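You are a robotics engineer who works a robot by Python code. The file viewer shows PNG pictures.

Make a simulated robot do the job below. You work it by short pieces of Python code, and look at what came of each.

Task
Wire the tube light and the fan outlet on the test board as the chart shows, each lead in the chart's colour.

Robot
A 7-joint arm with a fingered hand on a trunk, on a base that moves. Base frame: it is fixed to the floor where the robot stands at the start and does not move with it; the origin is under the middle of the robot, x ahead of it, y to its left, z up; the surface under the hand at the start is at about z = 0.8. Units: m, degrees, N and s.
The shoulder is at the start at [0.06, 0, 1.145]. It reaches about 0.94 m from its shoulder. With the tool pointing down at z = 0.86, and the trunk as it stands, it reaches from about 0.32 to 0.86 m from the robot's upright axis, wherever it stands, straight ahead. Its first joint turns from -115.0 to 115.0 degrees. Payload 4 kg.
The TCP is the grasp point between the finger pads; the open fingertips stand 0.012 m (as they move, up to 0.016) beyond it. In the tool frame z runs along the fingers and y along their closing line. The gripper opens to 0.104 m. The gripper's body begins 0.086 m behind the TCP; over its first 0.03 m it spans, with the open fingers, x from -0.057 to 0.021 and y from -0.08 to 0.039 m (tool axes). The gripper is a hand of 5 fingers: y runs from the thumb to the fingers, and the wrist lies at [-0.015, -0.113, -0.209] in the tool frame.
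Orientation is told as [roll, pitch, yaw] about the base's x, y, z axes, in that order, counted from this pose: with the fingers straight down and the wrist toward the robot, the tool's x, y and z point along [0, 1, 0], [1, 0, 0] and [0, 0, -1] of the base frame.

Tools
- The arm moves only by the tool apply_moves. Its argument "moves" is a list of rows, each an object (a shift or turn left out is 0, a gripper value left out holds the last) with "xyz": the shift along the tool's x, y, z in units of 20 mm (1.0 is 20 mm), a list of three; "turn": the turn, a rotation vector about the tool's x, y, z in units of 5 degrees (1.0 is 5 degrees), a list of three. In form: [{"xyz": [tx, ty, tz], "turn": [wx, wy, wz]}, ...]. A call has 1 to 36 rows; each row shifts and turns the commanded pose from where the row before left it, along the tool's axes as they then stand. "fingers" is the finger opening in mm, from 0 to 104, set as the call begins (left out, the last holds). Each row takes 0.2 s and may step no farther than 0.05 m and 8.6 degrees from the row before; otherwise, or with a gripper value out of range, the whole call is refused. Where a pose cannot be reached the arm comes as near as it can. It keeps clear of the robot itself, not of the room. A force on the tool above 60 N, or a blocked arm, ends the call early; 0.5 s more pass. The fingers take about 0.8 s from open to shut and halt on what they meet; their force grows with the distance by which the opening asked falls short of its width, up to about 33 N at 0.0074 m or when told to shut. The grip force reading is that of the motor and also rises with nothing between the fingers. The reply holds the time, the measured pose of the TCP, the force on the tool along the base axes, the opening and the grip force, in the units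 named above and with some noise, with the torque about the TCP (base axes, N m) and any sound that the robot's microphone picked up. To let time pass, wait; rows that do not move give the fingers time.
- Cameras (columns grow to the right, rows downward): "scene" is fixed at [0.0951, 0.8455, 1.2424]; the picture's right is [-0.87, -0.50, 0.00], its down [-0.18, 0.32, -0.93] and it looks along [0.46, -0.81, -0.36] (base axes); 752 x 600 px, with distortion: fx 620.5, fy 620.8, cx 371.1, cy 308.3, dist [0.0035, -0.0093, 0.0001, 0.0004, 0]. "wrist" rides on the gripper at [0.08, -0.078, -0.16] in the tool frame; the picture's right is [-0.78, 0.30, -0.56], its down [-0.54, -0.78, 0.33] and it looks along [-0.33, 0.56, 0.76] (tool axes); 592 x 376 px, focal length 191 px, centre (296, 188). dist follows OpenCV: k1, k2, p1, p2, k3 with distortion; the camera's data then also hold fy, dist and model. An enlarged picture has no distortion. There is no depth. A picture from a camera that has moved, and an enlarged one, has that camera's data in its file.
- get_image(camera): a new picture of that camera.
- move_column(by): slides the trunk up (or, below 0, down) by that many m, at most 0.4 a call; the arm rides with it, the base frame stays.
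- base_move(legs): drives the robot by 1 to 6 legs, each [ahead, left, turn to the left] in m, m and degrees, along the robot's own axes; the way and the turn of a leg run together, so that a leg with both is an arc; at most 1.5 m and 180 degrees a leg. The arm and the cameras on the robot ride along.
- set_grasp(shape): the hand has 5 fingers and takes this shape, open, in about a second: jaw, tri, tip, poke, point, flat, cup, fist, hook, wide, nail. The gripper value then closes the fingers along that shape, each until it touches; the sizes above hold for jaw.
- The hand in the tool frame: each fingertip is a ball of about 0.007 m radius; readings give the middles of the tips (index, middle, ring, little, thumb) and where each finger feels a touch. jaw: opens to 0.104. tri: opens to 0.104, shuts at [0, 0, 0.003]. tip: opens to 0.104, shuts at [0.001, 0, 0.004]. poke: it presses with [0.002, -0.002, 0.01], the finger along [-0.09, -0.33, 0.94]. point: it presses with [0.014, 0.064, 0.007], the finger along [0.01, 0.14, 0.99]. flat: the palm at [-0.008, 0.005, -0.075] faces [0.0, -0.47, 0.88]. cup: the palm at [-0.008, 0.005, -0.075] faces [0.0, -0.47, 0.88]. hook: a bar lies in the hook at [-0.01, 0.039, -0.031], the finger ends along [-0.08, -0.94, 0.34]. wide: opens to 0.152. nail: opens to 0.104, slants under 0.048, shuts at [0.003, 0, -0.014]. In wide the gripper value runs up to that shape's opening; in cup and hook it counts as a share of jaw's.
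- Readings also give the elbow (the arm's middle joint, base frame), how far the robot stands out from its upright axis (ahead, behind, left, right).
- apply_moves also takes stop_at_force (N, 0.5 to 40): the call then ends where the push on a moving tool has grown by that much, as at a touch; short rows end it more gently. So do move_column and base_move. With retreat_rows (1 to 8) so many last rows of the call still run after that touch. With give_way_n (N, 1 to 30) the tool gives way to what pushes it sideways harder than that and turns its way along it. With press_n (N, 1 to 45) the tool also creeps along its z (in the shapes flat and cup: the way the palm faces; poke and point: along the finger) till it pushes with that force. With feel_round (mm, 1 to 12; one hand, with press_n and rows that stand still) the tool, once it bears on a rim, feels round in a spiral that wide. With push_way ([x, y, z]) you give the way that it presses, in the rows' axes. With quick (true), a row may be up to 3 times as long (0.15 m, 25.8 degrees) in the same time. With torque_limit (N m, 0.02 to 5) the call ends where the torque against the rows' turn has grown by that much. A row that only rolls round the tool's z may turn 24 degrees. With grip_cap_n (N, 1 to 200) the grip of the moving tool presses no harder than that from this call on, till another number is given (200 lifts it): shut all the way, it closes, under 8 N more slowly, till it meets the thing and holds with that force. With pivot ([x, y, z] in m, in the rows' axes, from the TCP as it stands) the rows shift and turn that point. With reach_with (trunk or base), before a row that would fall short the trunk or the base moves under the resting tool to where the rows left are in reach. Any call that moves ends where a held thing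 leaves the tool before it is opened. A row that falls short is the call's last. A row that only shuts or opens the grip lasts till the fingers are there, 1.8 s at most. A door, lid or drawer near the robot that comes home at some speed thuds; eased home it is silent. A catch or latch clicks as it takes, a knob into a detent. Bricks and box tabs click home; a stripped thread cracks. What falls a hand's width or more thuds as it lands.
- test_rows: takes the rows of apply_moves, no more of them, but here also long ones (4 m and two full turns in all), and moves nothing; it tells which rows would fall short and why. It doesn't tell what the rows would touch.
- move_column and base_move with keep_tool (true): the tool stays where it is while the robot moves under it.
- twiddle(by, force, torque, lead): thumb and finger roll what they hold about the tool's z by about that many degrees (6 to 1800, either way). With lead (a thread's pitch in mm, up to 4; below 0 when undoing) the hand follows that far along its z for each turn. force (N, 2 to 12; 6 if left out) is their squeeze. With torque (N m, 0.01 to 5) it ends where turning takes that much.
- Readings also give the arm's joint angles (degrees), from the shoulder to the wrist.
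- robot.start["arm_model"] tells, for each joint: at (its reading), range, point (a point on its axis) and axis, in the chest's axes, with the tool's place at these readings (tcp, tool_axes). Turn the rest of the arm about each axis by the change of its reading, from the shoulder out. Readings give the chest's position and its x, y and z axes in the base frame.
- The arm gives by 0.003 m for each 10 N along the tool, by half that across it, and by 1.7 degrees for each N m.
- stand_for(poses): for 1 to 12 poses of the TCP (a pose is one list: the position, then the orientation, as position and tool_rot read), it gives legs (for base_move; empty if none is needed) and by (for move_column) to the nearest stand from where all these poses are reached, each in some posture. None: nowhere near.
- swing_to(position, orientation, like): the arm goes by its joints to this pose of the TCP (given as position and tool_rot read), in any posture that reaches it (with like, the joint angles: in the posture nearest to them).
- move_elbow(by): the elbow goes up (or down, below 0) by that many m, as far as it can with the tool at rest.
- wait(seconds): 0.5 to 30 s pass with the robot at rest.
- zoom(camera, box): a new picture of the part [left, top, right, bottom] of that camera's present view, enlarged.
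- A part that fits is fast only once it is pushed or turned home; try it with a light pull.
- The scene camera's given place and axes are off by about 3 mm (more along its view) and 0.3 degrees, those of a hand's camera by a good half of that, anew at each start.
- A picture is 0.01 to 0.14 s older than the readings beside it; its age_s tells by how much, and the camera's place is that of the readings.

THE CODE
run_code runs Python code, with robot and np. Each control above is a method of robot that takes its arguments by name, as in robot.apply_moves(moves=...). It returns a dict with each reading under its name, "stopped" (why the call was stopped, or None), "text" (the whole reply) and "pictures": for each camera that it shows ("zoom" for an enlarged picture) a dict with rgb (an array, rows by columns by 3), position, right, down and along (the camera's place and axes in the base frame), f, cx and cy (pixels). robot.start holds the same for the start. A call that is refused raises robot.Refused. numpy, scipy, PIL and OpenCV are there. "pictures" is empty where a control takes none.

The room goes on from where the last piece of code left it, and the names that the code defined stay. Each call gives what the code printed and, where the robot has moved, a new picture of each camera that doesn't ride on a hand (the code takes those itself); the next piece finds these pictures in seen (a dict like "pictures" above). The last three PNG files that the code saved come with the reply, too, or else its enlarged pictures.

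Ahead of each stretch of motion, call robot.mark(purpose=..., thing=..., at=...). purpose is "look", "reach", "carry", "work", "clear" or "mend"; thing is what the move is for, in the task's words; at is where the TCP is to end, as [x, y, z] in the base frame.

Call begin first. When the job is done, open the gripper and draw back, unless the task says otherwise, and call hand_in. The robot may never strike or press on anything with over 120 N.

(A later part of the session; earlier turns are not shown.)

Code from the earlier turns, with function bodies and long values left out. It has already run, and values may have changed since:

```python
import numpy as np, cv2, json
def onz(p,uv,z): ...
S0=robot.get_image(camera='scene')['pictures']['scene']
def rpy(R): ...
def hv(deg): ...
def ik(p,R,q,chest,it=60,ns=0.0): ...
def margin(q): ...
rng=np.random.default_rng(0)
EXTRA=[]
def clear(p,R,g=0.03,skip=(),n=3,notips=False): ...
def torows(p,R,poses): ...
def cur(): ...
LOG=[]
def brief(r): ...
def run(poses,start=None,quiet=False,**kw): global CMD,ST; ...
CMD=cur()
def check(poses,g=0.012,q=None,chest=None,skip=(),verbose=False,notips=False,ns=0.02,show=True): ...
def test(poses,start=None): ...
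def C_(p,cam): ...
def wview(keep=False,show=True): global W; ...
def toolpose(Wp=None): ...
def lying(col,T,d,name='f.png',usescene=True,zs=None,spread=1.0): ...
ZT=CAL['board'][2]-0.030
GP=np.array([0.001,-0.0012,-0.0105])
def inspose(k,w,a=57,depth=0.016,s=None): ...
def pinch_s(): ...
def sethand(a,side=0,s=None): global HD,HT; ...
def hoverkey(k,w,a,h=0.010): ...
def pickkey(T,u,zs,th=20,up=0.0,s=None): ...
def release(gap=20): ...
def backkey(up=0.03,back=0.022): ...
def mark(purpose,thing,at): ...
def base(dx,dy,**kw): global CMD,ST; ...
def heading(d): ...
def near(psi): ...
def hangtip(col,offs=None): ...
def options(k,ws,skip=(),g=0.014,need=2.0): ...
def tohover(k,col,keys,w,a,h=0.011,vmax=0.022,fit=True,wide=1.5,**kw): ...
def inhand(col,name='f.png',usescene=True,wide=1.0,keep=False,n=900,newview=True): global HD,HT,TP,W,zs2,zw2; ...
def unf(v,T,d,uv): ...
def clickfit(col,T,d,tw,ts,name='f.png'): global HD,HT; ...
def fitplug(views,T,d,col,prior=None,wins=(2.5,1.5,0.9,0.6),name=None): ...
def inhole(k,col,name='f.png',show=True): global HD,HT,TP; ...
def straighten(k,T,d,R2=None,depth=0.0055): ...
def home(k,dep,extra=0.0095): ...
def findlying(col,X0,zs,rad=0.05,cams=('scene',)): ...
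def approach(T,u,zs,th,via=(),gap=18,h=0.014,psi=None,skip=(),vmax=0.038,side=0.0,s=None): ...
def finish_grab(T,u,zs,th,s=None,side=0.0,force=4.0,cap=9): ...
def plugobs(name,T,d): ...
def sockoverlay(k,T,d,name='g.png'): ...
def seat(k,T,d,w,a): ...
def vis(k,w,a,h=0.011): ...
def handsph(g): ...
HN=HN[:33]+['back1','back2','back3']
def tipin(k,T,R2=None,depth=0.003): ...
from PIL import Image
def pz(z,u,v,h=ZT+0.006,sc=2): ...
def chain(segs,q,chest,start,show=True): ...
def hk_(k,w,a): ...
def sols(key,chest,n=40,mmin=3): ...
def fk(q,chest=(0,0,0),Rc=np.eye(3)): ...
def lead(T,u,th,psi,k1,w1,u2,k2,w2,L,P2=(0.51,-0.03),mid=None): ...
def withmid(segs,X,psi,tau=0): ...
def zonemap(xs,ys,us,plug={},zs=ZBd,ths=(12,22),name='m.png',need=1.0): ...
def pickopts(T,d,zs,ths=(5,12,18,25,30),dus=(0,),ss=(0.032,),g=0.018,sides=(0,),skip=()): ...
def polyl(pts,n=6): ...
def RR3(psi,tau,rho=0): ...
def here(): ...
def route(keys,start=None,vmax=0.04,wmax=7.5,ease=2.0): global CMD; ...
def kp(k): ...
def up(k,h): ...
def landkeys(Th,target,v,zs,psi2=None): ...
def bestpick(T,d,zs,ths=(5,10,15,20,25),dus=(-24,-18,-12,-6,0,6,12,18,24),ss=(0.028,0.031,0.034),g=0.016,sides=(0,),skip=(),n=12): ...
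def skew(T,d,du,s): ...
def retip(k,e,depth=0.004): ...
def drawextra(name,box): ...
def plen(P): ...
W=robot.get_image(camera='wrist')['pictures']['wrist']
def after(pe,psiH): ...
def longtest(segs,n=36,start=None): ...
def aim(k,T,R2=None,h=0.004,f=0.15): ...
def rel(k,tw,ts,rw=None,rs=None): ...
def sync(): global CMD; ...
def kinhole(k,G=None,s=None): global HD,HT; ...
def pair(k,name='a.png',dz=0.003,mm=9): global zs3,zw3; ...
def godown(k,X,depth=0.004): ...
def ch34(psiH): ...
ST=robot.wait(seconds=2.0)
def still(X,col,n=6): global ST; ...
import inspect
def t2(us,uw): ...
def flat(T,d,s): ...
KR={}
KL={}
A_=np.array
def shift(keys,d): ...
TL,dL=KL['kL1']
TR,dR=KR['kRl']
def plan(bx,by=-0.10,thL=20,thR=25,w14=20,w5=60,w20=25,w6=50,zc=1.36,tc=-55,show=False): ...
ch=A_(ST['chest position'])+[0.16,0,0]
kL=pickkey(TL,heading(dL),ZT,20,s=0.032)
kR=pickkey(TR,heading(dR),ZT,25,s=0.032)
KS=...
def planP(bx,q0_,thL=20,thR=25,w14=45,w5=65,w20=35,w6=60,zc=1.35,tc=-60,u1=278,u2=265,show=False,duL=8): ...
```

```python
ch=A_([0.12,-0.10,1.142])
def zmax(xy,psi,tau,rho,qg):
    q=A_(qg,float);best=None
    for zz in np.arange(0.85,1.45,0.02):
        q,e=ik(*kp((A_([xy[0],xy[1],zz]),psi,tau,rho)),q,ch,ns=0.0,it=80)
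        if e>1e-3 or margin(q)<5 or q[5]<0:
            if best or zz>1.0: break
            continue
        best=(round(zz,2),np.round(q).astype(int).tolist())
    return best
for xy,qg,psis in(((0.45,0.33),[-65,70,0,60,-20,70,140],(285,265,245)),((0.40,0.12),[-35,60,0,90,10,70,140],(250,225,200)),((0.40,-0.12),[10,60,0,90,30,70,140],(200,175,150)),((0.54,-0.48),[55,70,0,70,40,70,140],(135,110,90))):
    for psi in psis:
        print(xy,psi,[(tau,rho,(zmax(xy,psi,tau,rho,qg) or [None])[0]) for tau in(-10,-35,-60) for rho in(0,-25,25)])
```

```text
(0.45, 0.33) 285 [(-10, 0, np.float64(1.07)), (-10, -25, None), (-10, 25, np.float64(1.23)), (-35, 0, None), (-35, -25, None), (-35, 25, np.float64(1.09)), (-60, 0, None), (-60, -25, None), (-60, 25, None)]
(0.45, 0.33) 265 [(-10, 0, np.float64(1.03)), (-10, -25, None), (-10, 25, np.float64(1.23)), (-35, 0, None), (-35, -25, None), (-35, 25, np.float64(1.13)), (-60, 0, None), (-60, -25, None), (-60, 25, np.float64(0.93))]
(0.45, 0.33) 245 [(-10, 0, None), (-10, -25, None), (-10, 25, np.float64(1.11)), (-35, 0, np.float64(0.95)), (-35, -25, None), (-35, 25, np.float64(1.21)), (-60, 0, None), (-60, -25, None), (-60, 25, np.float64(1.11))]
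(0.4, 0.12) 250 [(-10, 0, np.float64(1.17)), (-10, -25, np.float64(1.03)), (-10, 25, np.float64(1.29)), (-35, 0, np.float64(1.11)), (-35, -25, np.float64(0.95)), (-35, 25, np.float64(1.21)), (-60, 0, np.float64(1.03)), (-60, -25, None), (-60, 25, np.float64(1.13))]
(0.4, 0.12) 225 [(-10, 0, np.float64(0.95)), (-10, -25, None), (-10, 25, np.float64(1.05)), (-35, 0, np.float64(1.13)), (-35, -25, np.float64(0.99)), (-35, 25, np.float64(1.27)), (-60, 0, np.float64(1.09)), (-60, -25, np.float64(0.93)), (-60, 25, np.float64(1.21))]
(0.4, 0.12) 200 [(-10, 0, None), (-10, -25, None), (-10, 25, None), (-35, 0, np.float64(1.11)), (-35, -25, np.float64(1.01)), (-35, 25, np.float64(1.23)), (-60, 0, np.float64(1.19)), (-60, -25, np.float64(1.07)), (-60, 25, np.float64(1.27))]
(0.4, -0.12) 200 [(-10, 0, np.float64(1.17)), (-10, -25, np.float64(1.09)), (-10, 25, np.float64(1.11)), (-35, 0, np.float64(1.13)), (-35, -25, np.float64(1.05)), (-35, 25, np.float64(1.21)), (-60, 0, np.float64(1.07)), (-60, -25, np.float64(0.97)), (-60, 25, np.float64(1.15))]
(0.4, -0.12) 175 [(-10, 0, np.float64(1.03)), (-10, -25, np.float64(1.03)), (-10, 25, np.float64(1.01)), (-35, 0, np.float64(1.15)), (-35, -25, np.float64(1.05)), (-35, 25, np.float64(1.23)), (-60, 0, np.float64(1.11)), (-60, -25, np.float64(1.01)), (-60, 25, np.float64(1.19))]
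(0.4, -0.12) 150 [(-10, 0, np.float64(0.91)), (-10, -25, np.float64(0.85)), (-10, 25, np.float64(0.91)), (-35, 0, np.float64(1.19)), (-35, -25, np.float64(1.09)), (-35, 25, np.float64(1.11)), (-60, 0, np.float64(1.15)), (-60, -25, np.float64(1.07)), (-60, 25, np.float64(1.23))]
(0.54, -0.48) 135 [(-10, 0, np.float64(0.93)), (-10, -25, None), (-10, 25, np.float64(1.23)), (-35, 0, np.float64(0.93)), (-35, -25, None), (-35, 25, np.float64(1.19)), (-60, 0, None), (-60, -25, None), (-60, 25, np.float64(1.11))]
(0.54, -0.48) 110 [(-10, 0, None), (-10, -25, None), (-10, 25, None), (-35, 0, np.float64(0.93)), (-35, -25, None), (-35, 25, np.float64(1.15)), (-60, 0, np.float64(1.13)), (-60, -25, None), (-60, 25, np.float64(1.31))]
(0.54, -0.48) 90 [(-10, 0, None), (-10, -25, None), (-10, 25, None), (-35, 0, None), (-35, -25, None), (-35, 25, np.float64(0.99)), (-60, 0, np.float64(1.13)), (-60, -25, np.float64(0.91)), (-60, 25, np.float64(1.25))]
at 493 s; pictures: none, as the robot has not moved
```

```python
def planQ(bx,c,by=-0.10,thL=20,thR=25,w14=45,w5=65,w20=35,w6=60,u1=278,show=False,duL=8,zr=1.17):
    ch=A_([bx,by,1.142])
    kL=pickkey(*skew(TL,dL,duL,0.032),ZT,thL,s=0.032);kL=(kL[0],kL[1]%360,kL[2]);kR=pickkey(TR,heading(dR),ZT,thR,s=0.032);kR=(kR[0],kR[1]%360,kR[2])
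    kR2=pickkey(KR['kRr'][0]-[0.02,-0.02,0],340,ZT,20,s=0.032);kR2=(kR2[0],kR2[1]%360,kR2[2])
    q,e=ik(*kp(kL),[-63,87,-2,34,-35,81,159],ch,ns=0);st=kp(kL)
    if show: print('start',np.round(q),e)
    h14=hoverkey(14,w14,67);h5=hoverkey(5,w5,67);h20=hoverkey(20,w20,68);h6=hoverkey(6,w6,68)
    f1=(A_([0.572,-0.43,0.804]),u1-90,15)
    w1,o1,q,st=chain([('lift',[up(kL,0.05),(A_([0.49,0.36,1.0]),280,-8,10),(A_([0.44,0.33,zr]),255,-28,27)])],q,ch,st,show)
    ch=ch+[0,0,c];st=(st[0]+[0,0,c],st[1]);zc=zr+c
    s2=[('cross',[(A_([0.40,0.12,zc]),215,-42,26),(A_([0.41,-0.14,zc]),168,-50,24),(A_([0.49,-0.39,zc-0.03]),138,-55,22),(A_([0.53,-0.50,1.22]),130,-55,18)]),
        ('land',[(A_([0.535,-0.50,1.18]),130,-55,16),(A_([0.52,-0.44,1.11]),132,-56,10),up(h14,0.03),h14]),
        ('free',[up(h14,0.06),(A_([0.53,-0.33,0.92]),165,-20),up(f1,0.04),f1]),
        ('to5',[up(f1,0.05),(A_([0.45,-0.27,1.02]),170,-40),up(h5,0.04),h5]),
        ('toR',[(h5[0]+[-0.01,-0.03,0.04],h5[1],h5[2]),(A_([0.45,-0.32,0.98]),180,-30),(A_([0.65,-0.37,0.95]),225,5),up(kR,0.05),kR]),
        ('to20',[up(kR,0.05),(A_([0.72,-0.32,0.96]),200,-15),up(h20,0.04),h20]),
        ('free2',[up(h20,0.06),(A_([0.66,-0.33,0.94]),180,-20),up(kR2,0.04),kR2]),
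        ('to6',[up(kR2,0.05),(A_([0.58,-0.33,0.96]),190,-25),up(h6,0.04),h6])]
    w2,o2,q,st=chain(s2,q,ch,st,show);return round(min(w1,w2)),o1+o2
for bx,c in((0.10,0.14),(0.125,0.14),(0.15,0.14)): print(bx,c,planQ(bx,c))
planQ(0.13,0.14,show=True)
```

```text
0.1 0.14 (-127, ['lift m9(j6)', 'cross m0(j6)', 'land m1(j6)', 'free m20(j7)', 'to5 m22(j7)', 'toR m28(j4)', 'to20 m0(j4) E127', 'free2 m5(j6)', 'to6 m21(j6)'])
0.125 0.14 (-20, ['lift m10(j7)', 'cross m0(j6)', 'land m1(j6)', 'free m21(j7)', 'to5 m23(j7)', 'toR m31(j6)', 'to20 m0(j6) E20', 'free2 m12(j6)', 'to6 m24(j6)'])
0.15 0.14 (0, ['lift m8(j7)', 'cross m0(j6)', 'land m1(j6)', 'free m23(j7)', 'to5 m25(j7)', 'toR m34(j6)', 'to20 m7(j6)', 'free2 m16(j6)', 'to6 m26(j6)'])
start [-69.  78.  -2.  54. -38.  71. 163.] 3.163748426707738e-05
   lift 10 err 0.000 margin 10 j7 dq 7 [-42.  35.  18.  64.   7. 101. 149.]
   cross 20 err 0.001 margin 0 j6 dq 11 [ 54.  54. -22.  57.  47. 115. 132.]
   land 12 err 0.000 margin 1 j6 dq 7 [ 41.  85.  -8.  89.  54.  82. 104.]
   free 16 err 0.000 margin 22 j7 dq 6 [  7.  97. -40.  57.  18.  61. 150.]
   to5 16 err 0.000 margin 24 j7 dq 8 [ 33.  86. -10. 104.  46.  71.  90.]
   toR 22 err 0.000 margin 32 j6 dq 7 [ -5. 104. -46.  43.   2.  29. 128.]
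   to20 23 err 0.000 margin 0 j6 dq 11 [ 38.  87.  -2.  78.  65.  81. 117.]
   free2 23 err 0.000 margin 12 j6 dq 9 [ -4. 101. -41.  47.  -1.  35. 129.]
   to6 20 err 0.000 margin 24 j6 dq 9 [ 42.  86. -12.  99.  42.  77.  91.]
at 493 s; pictures: none, as the robot has not moved
```

```python
BX=0.135;D=A_([BX+0.0904,0,0]);ch0=A_(ST['chest position'])
kL=pickkey(*skew(TL,dL,8,0.032),ZT,20,s=0.032);print(kL)
pickopts(TL,dL,ZT,ths=(15,20,25),dus=(0,8),g=0.017,skip=('kL1',))
out=[backkey(0.03,0.024),(A_([0.405,-0.075,0.94]),116,-48),(A_([0.395,-0.06,1.01]),105,-35)]
P=route(out,vmax=0.035);qa=check(P,0.018,ns=0);test(P)
tg=(kL[0]-D+[0,0,0.17],kL[1],kL[2]-5)
qb,e=ik(*kp(tg),[-66,70,-2,54,-38,71,160],ch0,ns=0);print(np.round(qb),e)
for s_ in np.linspace(0,1,11):
    q=qa+(qb-qa)*s_;p,R_,pts,_=fk(q,ch0);print(p.round(3),np.round(rpy(R_)),clear(p,R_,0.018,n=1),'elbow',pts[3].round(2))
print('bulb',onz(C_(S0,'scene'),(50,592),0.80))
```

```text
(array([0.5377, 0.3799, 0.8038]), np.float64(-68.96303701334118), 20)
s 0.032 du 0 side 0 th 15 [(-8.4, 'kL0', 'idip'), (67.0, 'board', 'ipip'), (85.3, 'r19', 'lmcp')]
s 0.032 du 0 side 0 th 20 [(-8.4, 'kL0', 'idip'), (66.4, 'board', 'ipip'), (85.2, 'r19', 'lmcp')]
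s 0.032 du 0 side 0 th 25 [(-8.4, 'kL0', 'idip'), (65.8, 'board', 'ipip'), (85.8, 'r72', 'lmcp')]
s 0.032 du 8 side 0 th 15 [(-8.0, 'kL0', 'idip'), (68.5, 'board', 'ipip'), (78.0, 'r72', 'lmcp')]
s 0.032 du 8 side 0 th 20 [(-8.0, 'kL0', 'idip'), (67.7, 'board', 'ipip'), (77.0, 'r72', 'lmcp')]
s 0.032 du 8 side 0 th 25 [(-8.0, 'kL0', 'idip'), (65.1, 'board', 'lmcp'), (76.7, 'r72', 'lmcp')]
rows 8 ik err 0.0002 margin 18 q end [  72.   65.   81.  116.  -29.   33. -105.] clear (1.2, 'P10', 'itip', 0) arm 0.083
every row is in reach
[-67.  60.   0.  57. -35.  85. 151.] 1.978742983387958e-06
Traceback (most recent call last):
  File "code250", line 9, in <module>
    q=qa+(qb-qa)*s_;p,R_,pts,_=fk(q,ch0);print(p.round(3),np.round(rpy(R_)),clear(p,R_,0.018,n=1),'elbow',pts[3].round(2))
                                                                   ~~~^^^^
  File "code10", line 4, in rpy
    def rpy(R): return Rot.from_matrix(R@R0.T).as_euler('xyz',degrees=True)
                       ~~~~~~~~~~~~~~~^^^^^^^^
ValueError: Expected `matrix` to have shape (3, 3) or (N, 3, 3), got (3,)
at 493 s; pictures: scene
```

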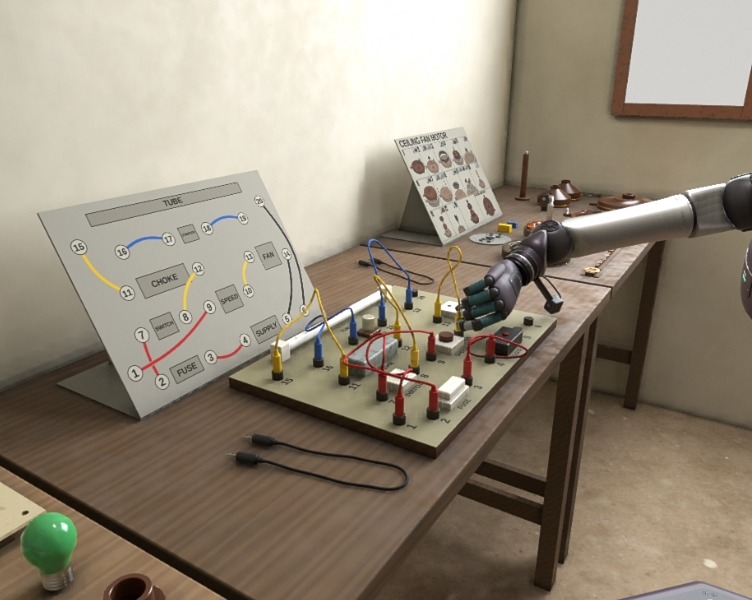

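```python
R0=np.array([[0,1,0],[1,0,0],[0,0,-1.0]])
print(np.abs(cur()[1]-CMD[1]).max(),rpy(CMD[1]))
import dis,types,builtins
def gl(code):
    s_={i.argval for i in dis.get_instructions(code) if i.opname=='LOAD_GLOBAL'}
    for c_ in code.co_consts:
        if isinstance(c_,types.CodeType): s_|=gl(c_)
    return s_
used={}
for n_,f_ in list(globals().items()):
    if inspect.isfunction(f_) and f_.__globals__ is globals():
        for g__ in gl(f_.__code__):
            if g__ in globals() and not callable(globals()[g__]) and not inspect.ismodule(globals()[g__]): used.setdefault(g__,[]).append(n_)
print({k:v[:4] for k,v in used.items()})
```

```text
0.009415735911639717 [-63.   0. 120.]
{'robot': ['zoom', 'ringview', 'brief', 'run'], 'b': ['model'], 'xx': ['model'], 'a': ['model'], 'yy': ['model'], 'R0': ['rotm', 'rpy'], 'TCP0': ['fk'], 'PT': ['fk'], 'QAT': ['fk'], 'TA': ['fk'], 'AX': ['fk'], 'NOM': ['socks', 'ringview', 'calib', 'envd'], 'DOWN': ['Rpick', 'Rins', 'Rplug', 'hanging'], 'QR': ['ik', 'margin', 'best', 'chain'], 'q0': ['best'], 'rng': ['best', 'inhand', 'lying', 'sols'], 'VC': ['C_', 'wview', 'toolpose'], 'CAL': ['C_', 'ringview', 'calib', 'b2w'], 'OBS': ['ringview', 'calib', 'wview'], 'VIEW': ['ringview', 'wview'], 'SK': ['calib', 'hover', 'inspose', 'holdpose'], 'ZOBS': ['calib'], 'TIPOBS': ['calib'], 'EXTRA': ['envd', 'plugobs', 'drawextra'], 'PARTS': ['envd'], 'PLUGGED': ['envd', 'wview', 'wrange', 'zonemap'], 'HN': ['clear', 'vis'], 'ST': ['cur', 'check', 'sol', 'jpath'], 'LOG': ['run', 'swing', 'base'], 'CMD': ['run', 'test', 'tipin', 'straighten'], 'W': ['look', 'inhand', 'wview', 'toolpose'], 'S0': ['look', 'inhand', 'hanging', 'rimview'], 'zw2': ['look', 'inhand', 'clickfit'], 'zs2': ['look', 'inhand', 'clickfit'], 'CT_R': ['campose'], 'CT_P': ['campose'],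 'CTS': ['addct'], 'HD': ['inhand', 'Rplug', 'holdpose', 'sethand'], 'HT': ['inhand', 'hover', 'holdpose', 'hoverpose'], 'GP': ['inhand', 'inspose', 'sethand', 'route'], 'R': ['tt', 'onx'], 'p': ['tt', 'onx'], 'GS': ['inspose', 'sethand', 'pickkey'], 'PINCH': ['pickpose', 'pickkey'], 'CAMS': ['_hs2'], 'TP': ['tipin', 'clickfit', 'aim'], 'RHO': ['route', 'here', 'landkeys'], 'zw3': ['rel', 'pair'], 'zs3': ['rel', 'pair'], 'ZBd': ['lead', 'zonemap', 'pickopts', 'bestpick'], 'ZT': ['lead', 'plan', 'planP', 'planQ'], 'hk': ['after'], 'pk': ['after'], 'h9': ['after'], 'h3': ['ch34'], 'p2': ['ch34'], 'h4': ['ch34'], 'cw': ['t2'], 'cz': ['t2'], 'TR': ['plan', 'planP', 'planQ'], 'TL': ['plan', 'planP', 'planQ'], 'dR': ['plan', 'planP', 'planQ'], 'dL': ['plan', 'planP', 'planQ'], 'ch': ['zmax'], 'KR': ['planQ']}
at 493 s; pictures: none, as the robot has not moved
```

```python
EXTRA[:]=[e for e in EXTRA if e[0] not in('kL0','kL1')]
plugobs('kL0',*KL['kL0']);print('take kL1');bestpick(TL,dL,ZT,ths=(10,20,28),g=0.015,sides=(0,-0.002),n=6)
pickopts(TL,dL,ZT,ths=(20,),dus=(-15,0,15),g=0.015,sides=(-0.002,))
EXTRA.pop();plugobs('kL1',TL,dL);print('take kL0');bestpick(*KL['kL0'],ZT,ths=(10,20,28),g=0.015,sides=(0,0.002),n=6)
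pickopts(*KL['kL0'],ZT,ths=(20,),dus=(-15,0,15),g=0.015,sides=(0.002,))
EXTRA.pop()
S_=handsph(0.015);print([(HN[i],S_[i].round(4).tolist()) for i in range(len(HN)) if HN[i] in('itip','idip','ipip','ttip','tip','tmcp','mdip')])
for s_ in np.linspace(0,1,11):
    q=qa+(qb-qa)*s_;p_,R_,pts,_=fk(q,ch0);print(p_.round(3),np.round(rpy(R_)),clear(p_,R_,0.018,n=1),'elbow',pts[3].round(2))
print('bulb',onz(C_(S0,'scene'),(50,592),0.80))
```

```text
take kL1
(0.028, 0, -0.002, 28, [(-5.1, 'kL0', 'idip'), (69.2, 'board', 'ipip')])
(0.034, 0, -0.002, 28, [(-5.2, 'kL0', 'idip'), (67.7, 'board', 'ipip')])
(0.034, 0, -0.002, 20, [(-5.2, 'kL0', 'idip'), (68.6, 'board', 'ipip')])
(0.028, 0, -0.002, 20, [(-5.2, 'kL0', 'idip'), (70.1, 'board', 'ipip')])
(0.031, 0, -0.002, 28, [(-5.6, 'kL0', 'idip'), (68.4, 'board', 'ipip')])
(0.028, 0, -0.002, 10, [(-5.2, 'kL0', 'idip'), (71.2, 'board', 'ipip')])
s 0.032 du -15 side -0.002 th 20 [(-4.4, 'kL0', 'idip'), (69.2, 'board', 'ipip'), (91.3, 'r72', 'imcp')]
s 0.032 du 0 side -0.002 th 20 [(-5.6, 'kL0', 'idip'), (69.1, 'board', 'ipip'), (86.8, 'r19', 'lmcp')]
s 0.032 du 15 side -0.002 th 20 [(-4.5, 'kL0', 'idip'), (65.1, 'board', 'lmcp'), (72.4, 'r72', 'lmcp')]
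take kL0
(0.034, 24, 0.002, 28, [(-2.6, 'kL1', 'tip'), (18.0, 'board', 'lpip')])
(0.034, 24, 0.002, 20, [(-3.0, 'kL1', 'tip'), (19.5, 'board', 'lpip')])
(0.034, 24, 0, 28, [(-3.3, 'kL1', 'tip'), (19.1, 'board', 'lmcp')])
(0.034, 24, 0, 20, [(-3.7, 'kL1', 'tip'), (21.0, 'board', 'lpip')])
(0.031, 24, 0.002, 28, [(-4.0, 'kL1', 'tip'), (18.6, 'board', 'lmcp')])
(0.034, 24, 0.002, 10, [(-3.5, 'kL1', 'tip'), (24.5, 'board', 'lpip')])
s 0.032 du -15 side 0.002 th 20 [(-7.2, 'kL1', 'tip'), (27.3, 'board', 'ipip'), (54.2, 'r72', 'imcp')]
s 0.032 du 0 side 0.002 th 20 [(-7.4, 'kL1', 'tip'), (27.2, 'board', 'ipip'), (44.6, 'r72', 'lmcp')]
s 0.032 du 15 side 0.002 th 20 [(-6.7, 'kL1', 'tip'), (25.0, 'board', 'lpip'), (31.7, 'r72', 'lmcp')]
[('itip', [0.003, 0.0145, -0.0135, 0.0085]), ('idip', [0.003, 0.032, -0.015, 0.009]), ('ipip', [0.004, 0.046, -0.036, 0.01]), ('ttip', [0.0025, -0.0155, -0.014, 0.009]), ('tip', [0.003, -0.0365, -0.019, 0.01]), ('tmcp', [0.006, -0.0342, -0.06, 0.014]), ('mdip', [-0.0096, 0.004, -0.03, 0.009])]
[ 0.401 -0.057  1.002] [-35.   0. 105.] [(81.2, 'y1310', 'tip')] elbow [ 0.07 -0.4   1.29]
[ 0.383 -0.02   0.955] [-11.  -3.  94.] [(78.7, 'y1310', 'tip')] elbow [ 0.14 -0.37  1.29]
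[0.361 0.013 0.92 ] [10.  4. 83.] [(44.8, 'r34', 'idip')] elbow [ 0.2  -0.32  1.3 ]
[0.343 0.044 0.895] [23. 19. 71.] [(5.9, 'r34', 'idip')] elbow [ 0.24 -0.26  1.3 ]
[0.332 0.076 0.879] [26. 37. 57.] [(-5.6, 'r34', 'mpip')] elbow [ 0.27 -0.19  1.3 ]
[0.328 0.112 0.867] [12. 51. 32.] [(-10.9, 'P3', 'rpip')] elbow [ 0.28 -0.12  1.31]
[0.33  0.152 0.86 ] [-13.  50.  -5.] [(-5.5, 'fuse', 'ipip')] elbow [ 0.27 -0.04  1.31]
[0.336 0.199 0.861] [-25.  36. -30.] [(-0.1, 'P2', 'idip')] elbow [0.25 0.03 1.31]
[0.341 0.253 0.876] [-21.  19. -44.] [(12.4, 'P1', 'ipip')] elbow [0.21 0.09 1.31]
[0.337 0.314 0.91 ] [ -6.   5. -56.] [(71.3, 'P1', 'idip')] elbow [0.15 0.14 1.32]
[0.314 0.379 0.963] [ 15.   0. -69.] [(159.8, 'P1', 'idip')] elbow [0.09 0.17 1.32]
bulb [0.566 0.621 0.8  ]
at 493 s; pictures: none, as the robot has not moved
```

```python
kL=pickkey(TL,heading(dL),ZT,22,s=0.033);kL=(kL[0]-0.002*hv(kL[1]),(kL[1]+180)%360-180,kL[2])
tg=(kL[0]-D+[0,0,0.075],kL[1],kL[2])
qs=A_(ST['joint angles'])
def ev(v,show=False):
    keys=[backkey(0.03,0.024),(A_([0.405,-0.075,0.94]),116,-48),(v[0:3],v[3],v[4],v[5]),(v[6:9],v[9],v[10],v[11]),tg]
    P=route(keys,vmax=0.045,wmax=8.2,ease=1.5);q=qs;mm=999;me=0;L=0;cl=99
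    for i,(p_,R_) in enumerate(P):
        q2,e=ik(p_,R_,q,ch0,ns=0);L+=abs(q2-q).max();q=q2;mm=min(mm,margin(q));me=max(me,e)
        if i>4 and i%2==0: cl=min(cl,clear(p_,R_,0.018,n=1)[0][0])
        if show: print(p_.round(3),np.round(q))
    return abs(q[2]+5)+me*2000+max(0,12-mm)*5+L*0.05+len(P)*1.0+max(0,35-cl),keys,q,mm,len(P),cl
mu=A_([0.40,0.0,1.02,80,-25,0, 0.38,0.2,1.0,0,0,0]);sg=A_([.03,.05,.03,20,15,12,.04,.06,.03,25,15,12])
bst=None
for it in range(7):
    C=[mu+sg*rng.normal(size=12) for _ in range(22)]+([bst[1]] if bst else [mu]);R_=sorted([(ev(v)[0],i) for i,v in enumerate(C)]);el=A_([C[i] for _,i in R_[:5]])
    bst=(R_[0][0],C[R_[0][1]]);mu=el.mean(0);sg=0.5*sg+0.5*el.std(0);print(it,round(bst[0],1))
o=ev(bst[1],True);print(bst[1].round(3),o[2].round(),o[3:])
```

```text
0 53.5
1 46.7
2 46.7
3 46.7
4 44.7
5 44.7
6 43.9
[ 0.45  -0.052  0.855] [  74.  108.   74.  102.  -42.   38. -153.]
[ 0.429 -0.063  0.892] [  77.  101.   75.  108.  -41.   37. -146.]
[ 0.415 -0.069  0.92 ] [  76.   91.   76.  112.  -39.   36. -135.]
[ 0.413 -0.067  0.945] [  74.   81.   77.  113.  -36.   34. -124.]
[ 0.42  -0.048  0.965] [  69.   73.   77.  115.  -34.   28. -112.]
[ 0.428 -0.021  0.98 ] [  64.   65.   75.  117.  -31.   19. -100.]
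[0.436 0.008 0.991] [ 57.  57.  71. 118. -27.   9. -89.]
[0.443 0.037 0.999] [ 48.  48.  65. 118. -22.   1. -79.]
[0.448 0.066 1.004] [ 36.  40.  57. 118. -13.  -5. -71.]
[0.449 0.091 1.004] [ 23.  34.  47. 117.  -4.  -8. -65.]
[0.446 0.114 1.004] [ 10.  31.  37. 116.   7. -10. -60.]
[0.441 0.138 1.003] [ -3.  29.  26. 114.  19. -10. -58.]
[0.435 0.161 1.001] [-16.  28.  16. 113.  31. -10. -56.]
[0.428 0.183 1.   ] [-28.  28.   6. 111.  43. -10. -55.]
[0.42  0.204 0.998] [-39.  29.  -3. 110.  57. -10. -55.]
[0.412 0.224 0.996] [-49.  31. -10. 109.  72. -11. -58.]
[0.404 0.242 0.994] [-55.  32. -13. 107.  88. -15. -62.]
[0.397 0.258 0.99 ] [-57.  34. -11. 105.  98. -22. -62.]
[0.39  0.274 0.985] [-59.  36. -10. 102. 104. -28. -59.]
[0.383 0.289 0.978] [-61.  39.  -9.  99. 110. -34. -55.]
[0.375 0.303 0.969] [-63.  42.  -8.  95. 115. -40. -50.]
[0.368 0.317 0.958] [-65.  45.  -7.  91. 120. -46. -46.]
[0.36  0.33  0.947] [-67.  49.  -6.  86. 124. -52. -41.]
[0.352 0.341 0.934] [-68.  53.  -6.  81. 129. -57. -36.]
[0.344 0.352 0.921] [-69.  57.  -5.  75. 133. -62. -32.]
[0.336 0.362 0.906] [-70.  61.  -5.  69. 137. -68. -27.]
[0.327 0.37  0.892] [-70.  65.  -5.  63. 141. -73. -22.]
[0.319 0.378 0.876] [-70.  69.  -4.  57. 145. -78. -17.]
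[0.314 0.381 0.869] [-70.  71.  -4.  53. 147. -80. -15.]
[  0.443   0.083   1.013  70.764 -28.67   -7.476   0.402   0.24    1.004  15.963   0.266 -10.35 ] [-70.  71.  -4.  53. 147. -80. -15.] (np.float64(16.868298720421677), 29, 73.4)
at 493 s; pictures: none, as the robot has not moved
```

```python
def ev(v,show=False,ns=0):
    keys=[backkey(0.03,0.024),(A_([0.405,-0.075,0.94]),116,-48),(v[0:3],v[3],v[4],v[5]),(v[6:9],v[9],v[10],v[11]),tg]
    P=route(keys,vmax=0.045,wmax=8.2,ease=1.5);q=qs;mm=999;me=0;L=0;cl=99;m6=99
    for i,(p_,R_) in enumerate(P):
        q2,e=ik(p_,R_,q,ch0,ns=ns);L+=abs(q2-q).max();q=q2;mm=min(mm,margin(q));me=max(me,e);m6=min(m6,q[5])
        if i>4 and i%2==0: cl=min(cl,clear(p_,R_,0.018,n=1)[0][0])
        if show: print(p_.round(3),np.round(q))
    return abs(q[2]+15)*0.7+me*2000+max(0,12-mm)*5+L*0.05+len(P)*1.0+max(0,35-cl)+3*max(0,22-m6),keys,q,mm,len(P),cl
mu=A_([0.40,0.0,1.02,70,-15,-10, 0.38,0.2,1.0,-10,10,-15]);sg=A_([.04,.06,.04,25,20,20,.05,.07,.04,25,20,20])
bst=None
for it in range(9):
    C=[mu+sg*rng.normal(size=12) for _ in range(26)]+([bst[1]] if bst else [mu]);R_=sorted([(ev(v)[0],i) for i,v in enumerate(C)]);el=A_([C[i] for _,i in R_[:5]])
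    bst=(R_[0][0],C[R_[0][1]]);mu=el.mean(0);sg=0.6*sg+0.4*el.std(0);print(it,round(bst[0],1))
o=ev(bst[1],True);print(bst[1].round(3),o[2].round(),o[3:]);print(ev(bst[1],ns=0.02)[2].round())
P=route(o[1],vmax=0.045,wmax=8.2,ease=1.5);print(robot.test_rows(moves=torows(*CMD,P))['text'][:900])
```

```text
0 85.5
1 54.3
2 54.3
3 52.0
4 52.0
5 52.0
6 52.0
7 52.0
8 52.0
[ 0.45  -0.052  0.855] [  74.  108.   74.  102.  -42.   38. -153.]
[ 0.43  -0.063  0.892] [  77.  101.   75.  108.  -41.   37. -147.]
[ 0.418 -0.069  0.921] [  76.   91.   76.  111.  -39.   36. -135.]
[ 0.407 -0.07   0.942] [  74.   81.   77.  113.  -36.   36. -125.]
[ 0.397 -0.07   0.96 ] [  72.   73.   78.  114.  -33.   37. -116.]
[ 0.387 -0.07   0.975] [  71.   67.   78.  114.  -29.   40. -108.]
[ 0.378 -0.069  0.989] [  69.   61.   78.  112.  -26.   44. -100.]
[ 0.37  -0.067  1.002] [ 66.  57.  78. 111. -22.  48. -93.]
[ 0.362 -0.064  1.013] [ 64.  54.  77. 109. -19.  51. -87.]
[ 0.354 -0.061  1.023] [ 63.  51.  76. 107. -16.  54. -80.]
[ 0.347 -0.056  1.031] [ 62.  49.  75. 107. -13.  55. -74.]
[ 0.341 -0.049  1.035] [ 62.  46.  74. 108. -10.  52. -68.]
[ 0.338 -0.03   1.034] [ 61.  42.  74. 112.  -8.  46. -60.]
[ 0.335 -0.001  1.031] [ 56.  36.  71. 115.  -6.  39. -50.]
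[0.333 0.033 1.028] [ 47.  31.  66. 116.  -5.  33. -39.]
[0.332 0.069 1.024] [ 34.  26.  58. 116.  -5.  29. -25.]
[0.33  0.105 1.02 ] [ 19.  24.  48. 114.  -8.  27.  -9.]
[0.328 0.14  1.015] [  5.  23.  38. 112. -12.  27.   8.]
[0.327 0.172 1.01 ] [ -8.  24.  30. 110. -17.  28.  24.]
[0.325 0.197 1.005] [-18.  25.  23. 108. -20.  28.  39.]
[0.324 0.218 0.999] [-27.  26.  16. 107. -24.  28.  53.]
[0.322 0.239 0.991] [-36.  28.  10. 105. -27.  29.  67.]
[0.321 0.259 0.983] [-43.  30.   5. 103. -29.  30.  80.]
[0.32  0.278 0.974] [-50.  32.  -0. 101. -31.  31.  93.]
[0.319 0.296 0.964] [-57.  35.  -4.  98. -32.  34. 104.]
[0.318 0.313 0.953] [-62.  39.  -8.  95. -31.  37. 115.]
[0.318 0.328 0.942] [-67.  43. -11.  91. -31.  40. 124.]
[0.317 0.342 0.93 ] [-70.  47. -13.  87. -29.  45. 133.]
[0.316 0.354 0.917] [-73.  52. -15.  81. -27.  50. 140.]
[0.316 0.364 0.904] [-75.  57. -16.  75. -25.  57. 147.]
[0.315 0.372 0.89 ] [-76.  63. -17.  68. -23.  64. 153.]
[0.315 0.379 0.876] [-77.  69. -18.  59. -21.  73. 158.]
[0.314 0.381 0.869] [-76.  73. -18.  53. -19.  78. 160.]
[ 0.341 -0.05   1.045 80.453  6.705  1.443  0.327  0.194  1.016 19.297  8.846 16.171] [-76.  73. -18.  53. -19.  78. 160.] (np.float64(12.161633655345327), 33, 73.4)
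[-77.  73. -20.  53. -18.  77. 159.]
every row is in reach
fingertips at the last pose, as now bent (base frame): [[0.315, 0.371, 0.882], [0.284, 0.376, 0.92], [0.267, 0.374, 0.92], [0.254, 0.373, 0.921], [0.308, 0.39, 0.885]]
at 493 s; pictures: scene
```

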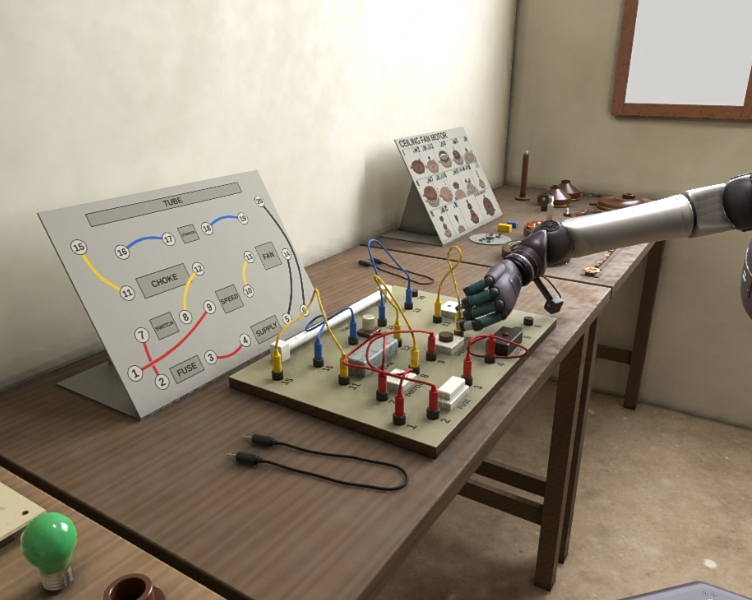

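```python
keys=o[1]
mark('clear','yellow plug in socket 10',kp(keys[0])[0]);release(18)
mark('reach','black lead on the left',kp(kL)[0])
P=route(keys,vmax=0.045,wmax=8.2,ease=1.5);print(len(P));check(P,0.018,ns=0)
r=run(P,fingers=16)
if not r['stopped'] and r['joint angles'][5]>0 and np.linalg.norm(cur()[0]-P[-1][0])<0.008:
    base(D[0],0)
wview(show=False);Image.fromarray(W['rgb']).resize((1184,752),Image.BICUBIC).save('w.png')
```

```text
33
rows 33 ik err 0.0001 margin 12 q end [-77.  73. -18.  53. -19.  78. 160.] clear (6.2, 'P10', 'itip', 0) arm 0.095
t 502.4 pos [0.3155, 0.3819, 0.8689] rot [22.6, -0.2, -77.0] F [0.1, 0.6, -0.1] gap 0.0162 grip 0.1 q [-77.2, 71.5, -18.9, 55.5, -19.6, 76.3, 160.6] stopped None
{"joints allow a turn about the tool's z of": [40.0, -90.0]}
  off mm [1.1963 0.5934 0.208 ] deg [-0.06 -0.63 -0.04]
t 504.4 pos [0.541, 0.3811, 0.8687] rot [22.6, -0.2, -77.0] F [0.0, -0.2, 0.2] gap 0.0162 grip 0.1 q [-77.1, 71.5, -18.9, 55.5, -19.6, 76.3, 160.6] stopped None
[0.1357, -0.1005, -0.0] [0.1366, -0.0987, 1.1429]
at 504 s; pictures: scene, w.png
```

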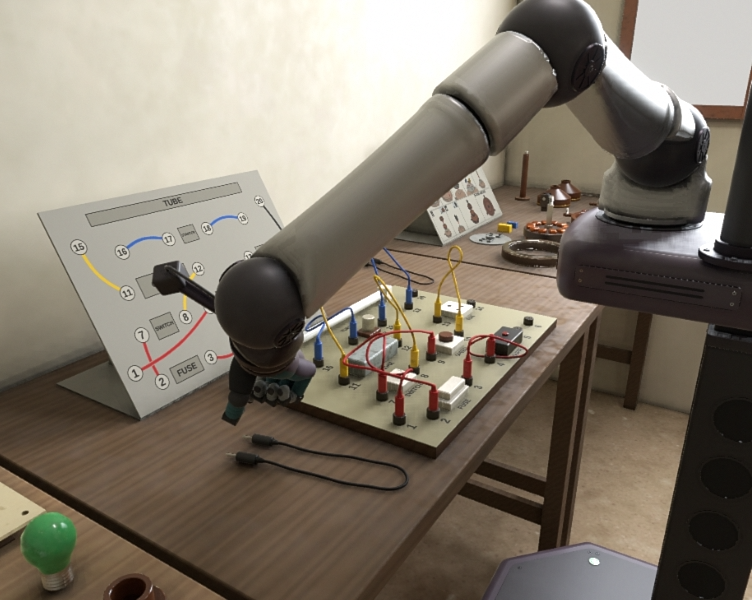

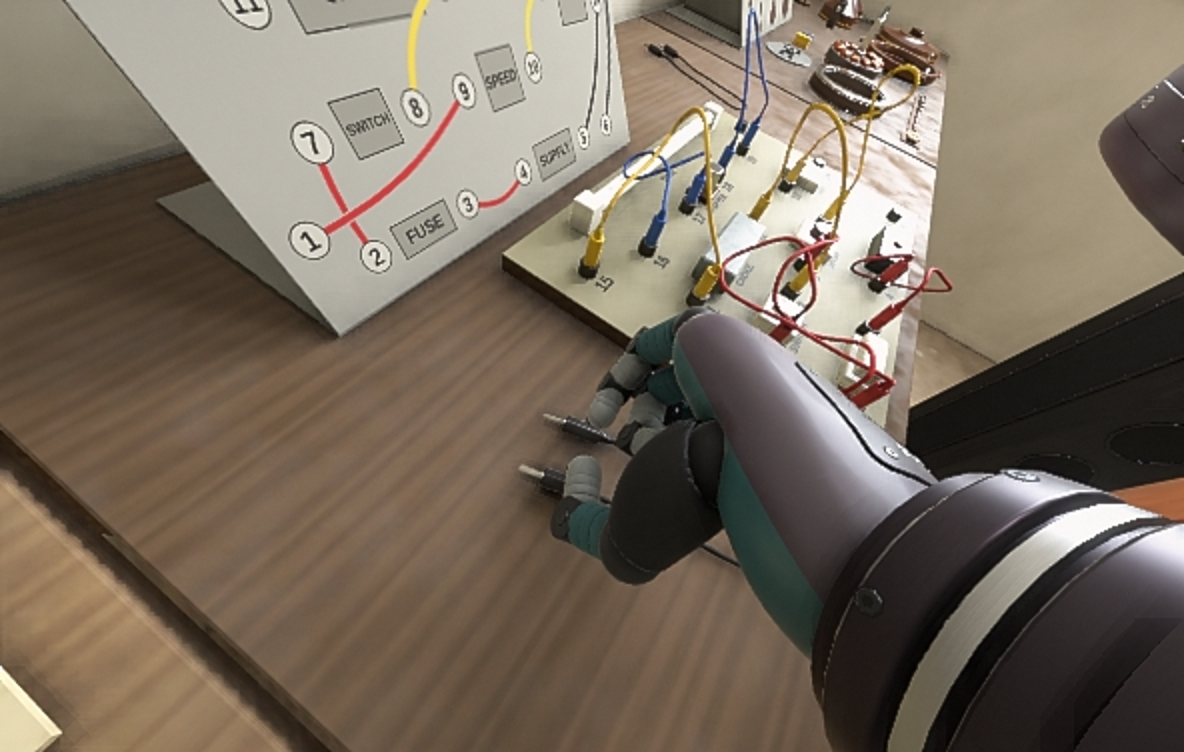

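```python
TL2,dL2=lying('k',TL,dL,zs=ZT,spread=0.6)
kL=pickkey(TL2,heading(dL2),ZT,22,s=0.033);kL=(kL[0]-0.002*hv(kL[1]),near(kL[1]),kL[2])
P=route([up(kL,0.018)],vmax=0.025);check(P,0.016,ns=0)
if test(P) and np.linalg.norm(TL2-TL)<0.005:
    r=run(P);wview(show=False);TL2,dL2=lying('k',TL2,dL2,zs=ZT,spread=0.6)
    p_,R_=toolpose();print('pinch by cam',p_+R_@GP,'want',kL[0])
```

```text
scores [np.float64(17.2), np.float64(17.3), np.float64(17.3), np.float64(17.3), np.float64(16.0)]
tip [0.5701 0.3845 0.8062] u 9.6 slope 0.2 at30 [0.5405 0.3795 0.8061]
rows 4 ik err 0.0001 margin 8 q end [-75.  80. -18.  48. -17.  78. 164.] clear (16.4, 'table', 'ttip', 3) arm 0.145
every row is in reach
t 505.7 pos [0.5398, 0.3795, 0.8133] rot [22.1, -0.1, -80.6] F [0.8, -0.5, 0.4] gap 0.0162 grip 0.1 q [-75.7, 79.5, -18.4, 48.7, -17.3, 77.2, 163.8] stopped None
{"joints allow a turn about the tool's z of": [30.0, -90.0]}
  off mm [-0.1026 -1.3899  1.608 ] deg [-0.08 -0.12 -0.16]
scores [np.float64(18.4), np.float64(18.4), np.float64(18.4), np.float64(18.4), np.float64(18.3)]
tip [0.5687 0.3857 0.806 ] u 11.9 slope -0.1 at30 [0.5393 0.3794 0.806 ]
pinch by cam [0.5356 0.3815 0.8218] want [0.5367 0.3816 0.8038]
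at 506 s; pictures: scene, f.png
```

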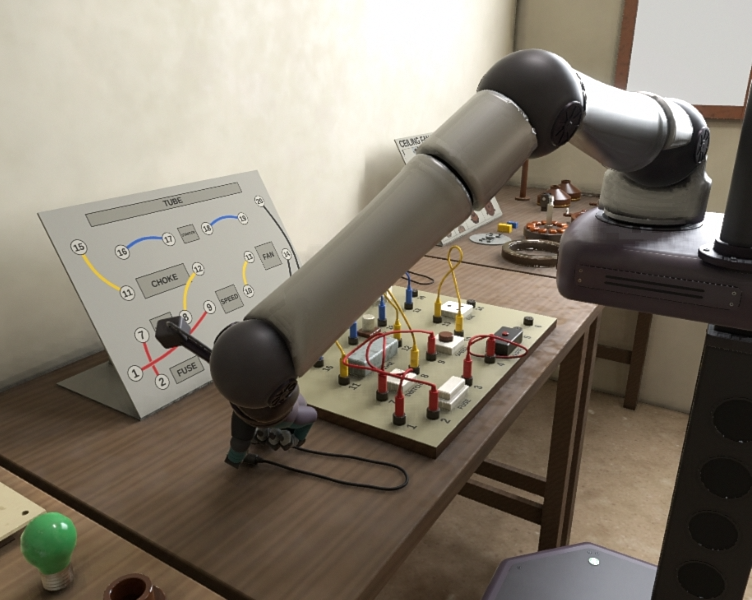

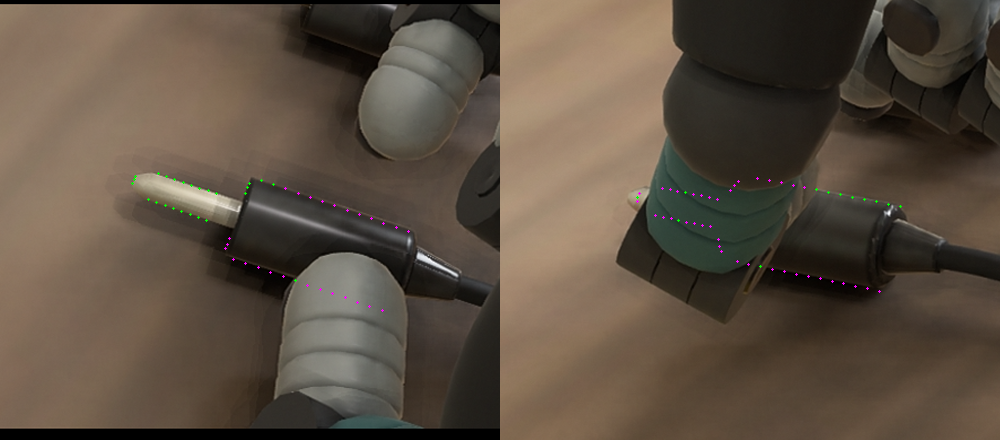

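```python
ok=finish_grab(TL2,13.0,ZT,22,s=0.033,side=-0.002,force=5,cap=11);print(ok,ST['joint angles'])
wview(show=False);T,d=lying('k',TL2,dL2,spread=0.6,zs=ZT)
p_,R_=toolpose();HT,HD=R_.T@(T-p_),R_.T@d
print('a %.1f side %.1f s %.1f'%(np.degrees(np.arctan2(HD[0],HD[2])),np.degrees(np.arcsin(HD[1])),pinch_s()*1000),'axis off pinch',((HT-pinch_s()*HD-GP)*1000).round(1))
```

```text
pads over surface 6.6 mm None [None, None, None, None, [-0.002, -0.0184, -0.0079]]
gap 0.008 grip 4.7 F [-0.9, 0.3, 0.4] touch [[0.0028, 0.0053, -0.013], None, None, None, [0.0019, -0.0062, -0.0139]]
True [-76.3, 80.8, -18.5, 50.0, -18.3, 73.6, 163.0]
scores [np.float64(18.5), np.float64(20.1), np.float64(22.7), np.float64(19.8), np.float64(21.8)]
tip [0.569  0.3885 0.8065] u 14.1 slope 0.1 at30 [0.5399 0.3812 0.8065]
a 68.0 side -1.2 s 34.4 axis off pinch [ 1.2  0.7 -2.8]
at 509 s; pictures: scene, f.png
```

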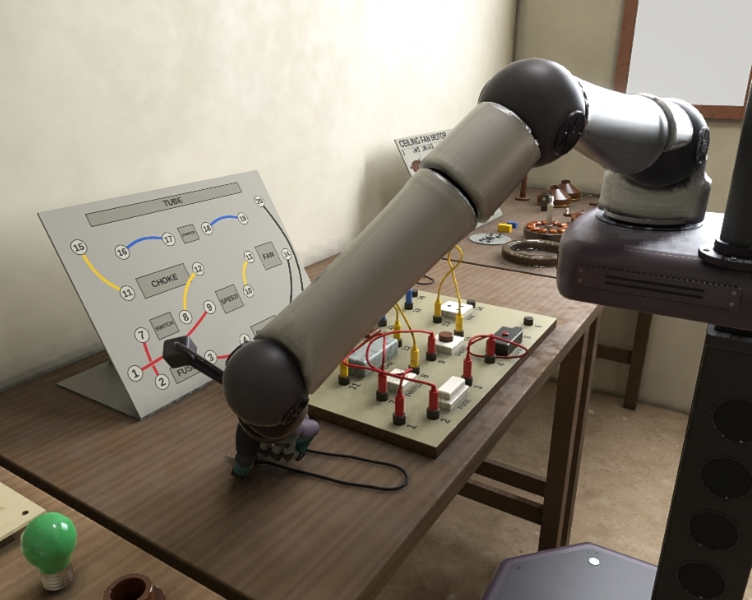

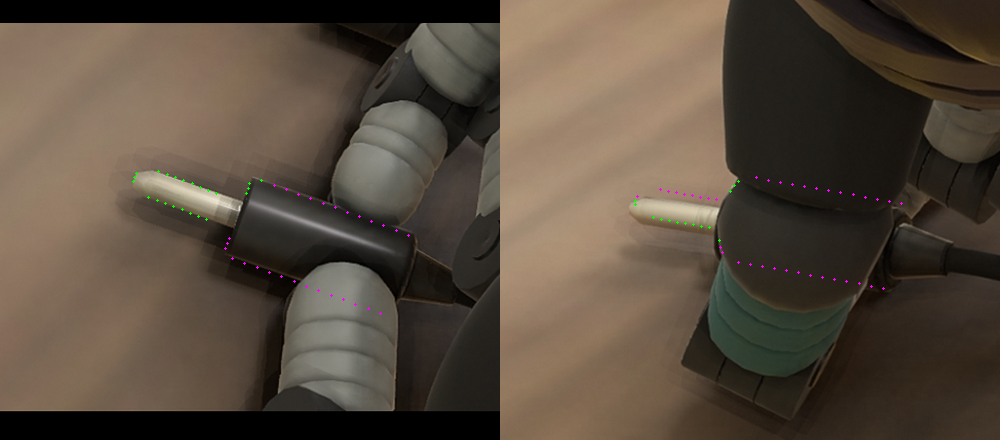

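```python
sethand(72,0,0.0345)
g_,psi_,tau_=here();psi_%=360;ch1=A_(ST['chest position']);CC=0.15
h14=hoverkey(14,45,67)
def cross(zr,r1=27,r2=26,rl=26,pl=122,tl=-55,show=False):
    lift=[(g_+[-0.003,0,0.05],psi_,tau_-3),(A_([0.49,0.365,1.0]),282,-6,10),(A_([0.44,0.34,zr]),258,-26,r1)]
    w1,o1,q,st=chain([('lift',lift)],A_(ST['joint angles']),ch1,CMD,show)
    st=(st[0]+[0,0,CC],st[1]);zc=zr+CC
    cr=[(A_([0.405,0.12,zc]),215,-42,r2),(A_([0.41,-0.14,zc]),165,-50,r2),(A_([0.485,-0.39,zc-0.03]),130,tl,rl),(A_([0.53,-0.50,1.225]),pl,tl,rl)]
    ld=[(A_([0.535,-0.505,1.19]),pl,tl,rl),(A_([0.53,-0.485,1.16]),pl,tl,rl),(A_([0.52,-0.44,1.11]),pl+3,tl,rl*0.75),(A_([0.50,-0.30,0.98]),130,-60,rl*0.2),up(h14,0.03),h14]
    w2,o2,q,st=chain([('cross',cr),('land',ld)],q,ch1+[0,0,CC],st,show);return round(min(w1,w2)),o1+o2,lift,cr,ld
for pl_,tl_,rl_ in((122,-55,26),(115,-55,20),(115,-62,20),(110,-60,15),(125,-45,20)): print(pl_,tl_,rl_,cross(1.175,pl=pl_,tl=tl_,rl=rl_)[:2])
_,_,lift,cr,ld=cross(1.175,pl=115,tl=-58,rl=20,show=True)
P=route(lift,vmax=0.032,ease=2.5);check(P,ns=0);test(P)
```

```text
122 -55 26 (0, ['lift m11(j6)', 'cross m0(j6)', 'land m3(j6)'])
115 -55 20 (0, ['lift m11(j6)', 'cross m0(j6)', 'land m6(j6)'])
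115 -62 20 (-2, ['lift m11(j6)', 'cross m0(j6) E2', 'land m7(j6)'])
110 -60 15 (-3, ['lift m11(j6)', 'cross m0(j6) E3', 'land m10(j6)'])
125 -45 20 (0, ['lift m11(j6)', 'cross m0(j6)', 'land m3(j6)'])
   lift 10 err 0.000 margin 11 j6 dq 6 [-56.  34.  -2.  62.  15. 103. 142.]
   cross 21 err 0.001 margin 0 j6 dq 14 [ 47.  52. -38.  70.  63. 111. 129.]
   land 12 err 0.000 margin 6 j6 dq 7 [ 33.  89. -18.  88.  64.  89.  99.]
rows 15 ik err 0.0001 margin 10 q end [-56.  34.  -2.  62.  15. 103. 142.] clear (6.4, 'table', 'ttip', 0) arm 0.135
every row is in reach
at 509 s; pictures: scene
```

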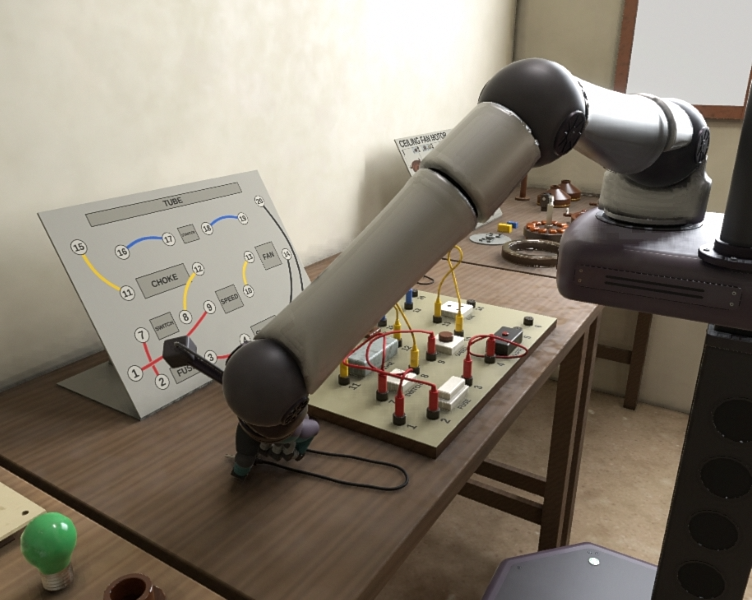

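```python
mark('carry','black lead to socket 14',kp(h14)[0])
r=run(P)
t_=r.get('touch')
if not r['stopped'] and t_ and t_[0] and t_[4]:
    ST=robot.move_column(by=CC);LOG.append(ST);CMD=(cur()[0],CMD[1]);brief(ST);print(ST['chest position'])
wview(show=False);Image.fromarray(W['rgb']).resize((1184,752),Image.BICUBIC).save('w.png')
```

```text
t 513.1 pos [0.4346, 0.343, 1.1671] rot [-25.8, 26.9, -102.0] F [0.0, 0.3, -0.1] gap 0.0073 grip 4.5 q [-56.7, 33.6, -4.2, 63.4, 15.7, 102.9, 141.6] stopped None
{'touch': [[0.0034, 0.0054, -0.0123], None, None, None, [0.0028, -0.0063, -0.0144]], "joints allow a turn about the tool's z of": [40.0, -110.0]}
  off mm [-0.6456 -1.0942  0.6629] deg [-0.13 -0.15 -0.09]
t 515.5 pos [0.4347, 0.3415, 1.3158] rot [-25.8, 26.9, -102.0] F [0.5, 0.8, -0.3] gap 0.0073 grip 4.9 q [-55.4, 33.4, -2.0, 63.6, 14.7, 102.7, 142.3] stopped None
{'touch': [[0.003, 0.0047, -0.0118], None, None, None, [0.003, -0.0063, -0.0141]]}
[0.1367, -0.0997, 1.2929]
at 516 s; pictures: scene, w.png
```

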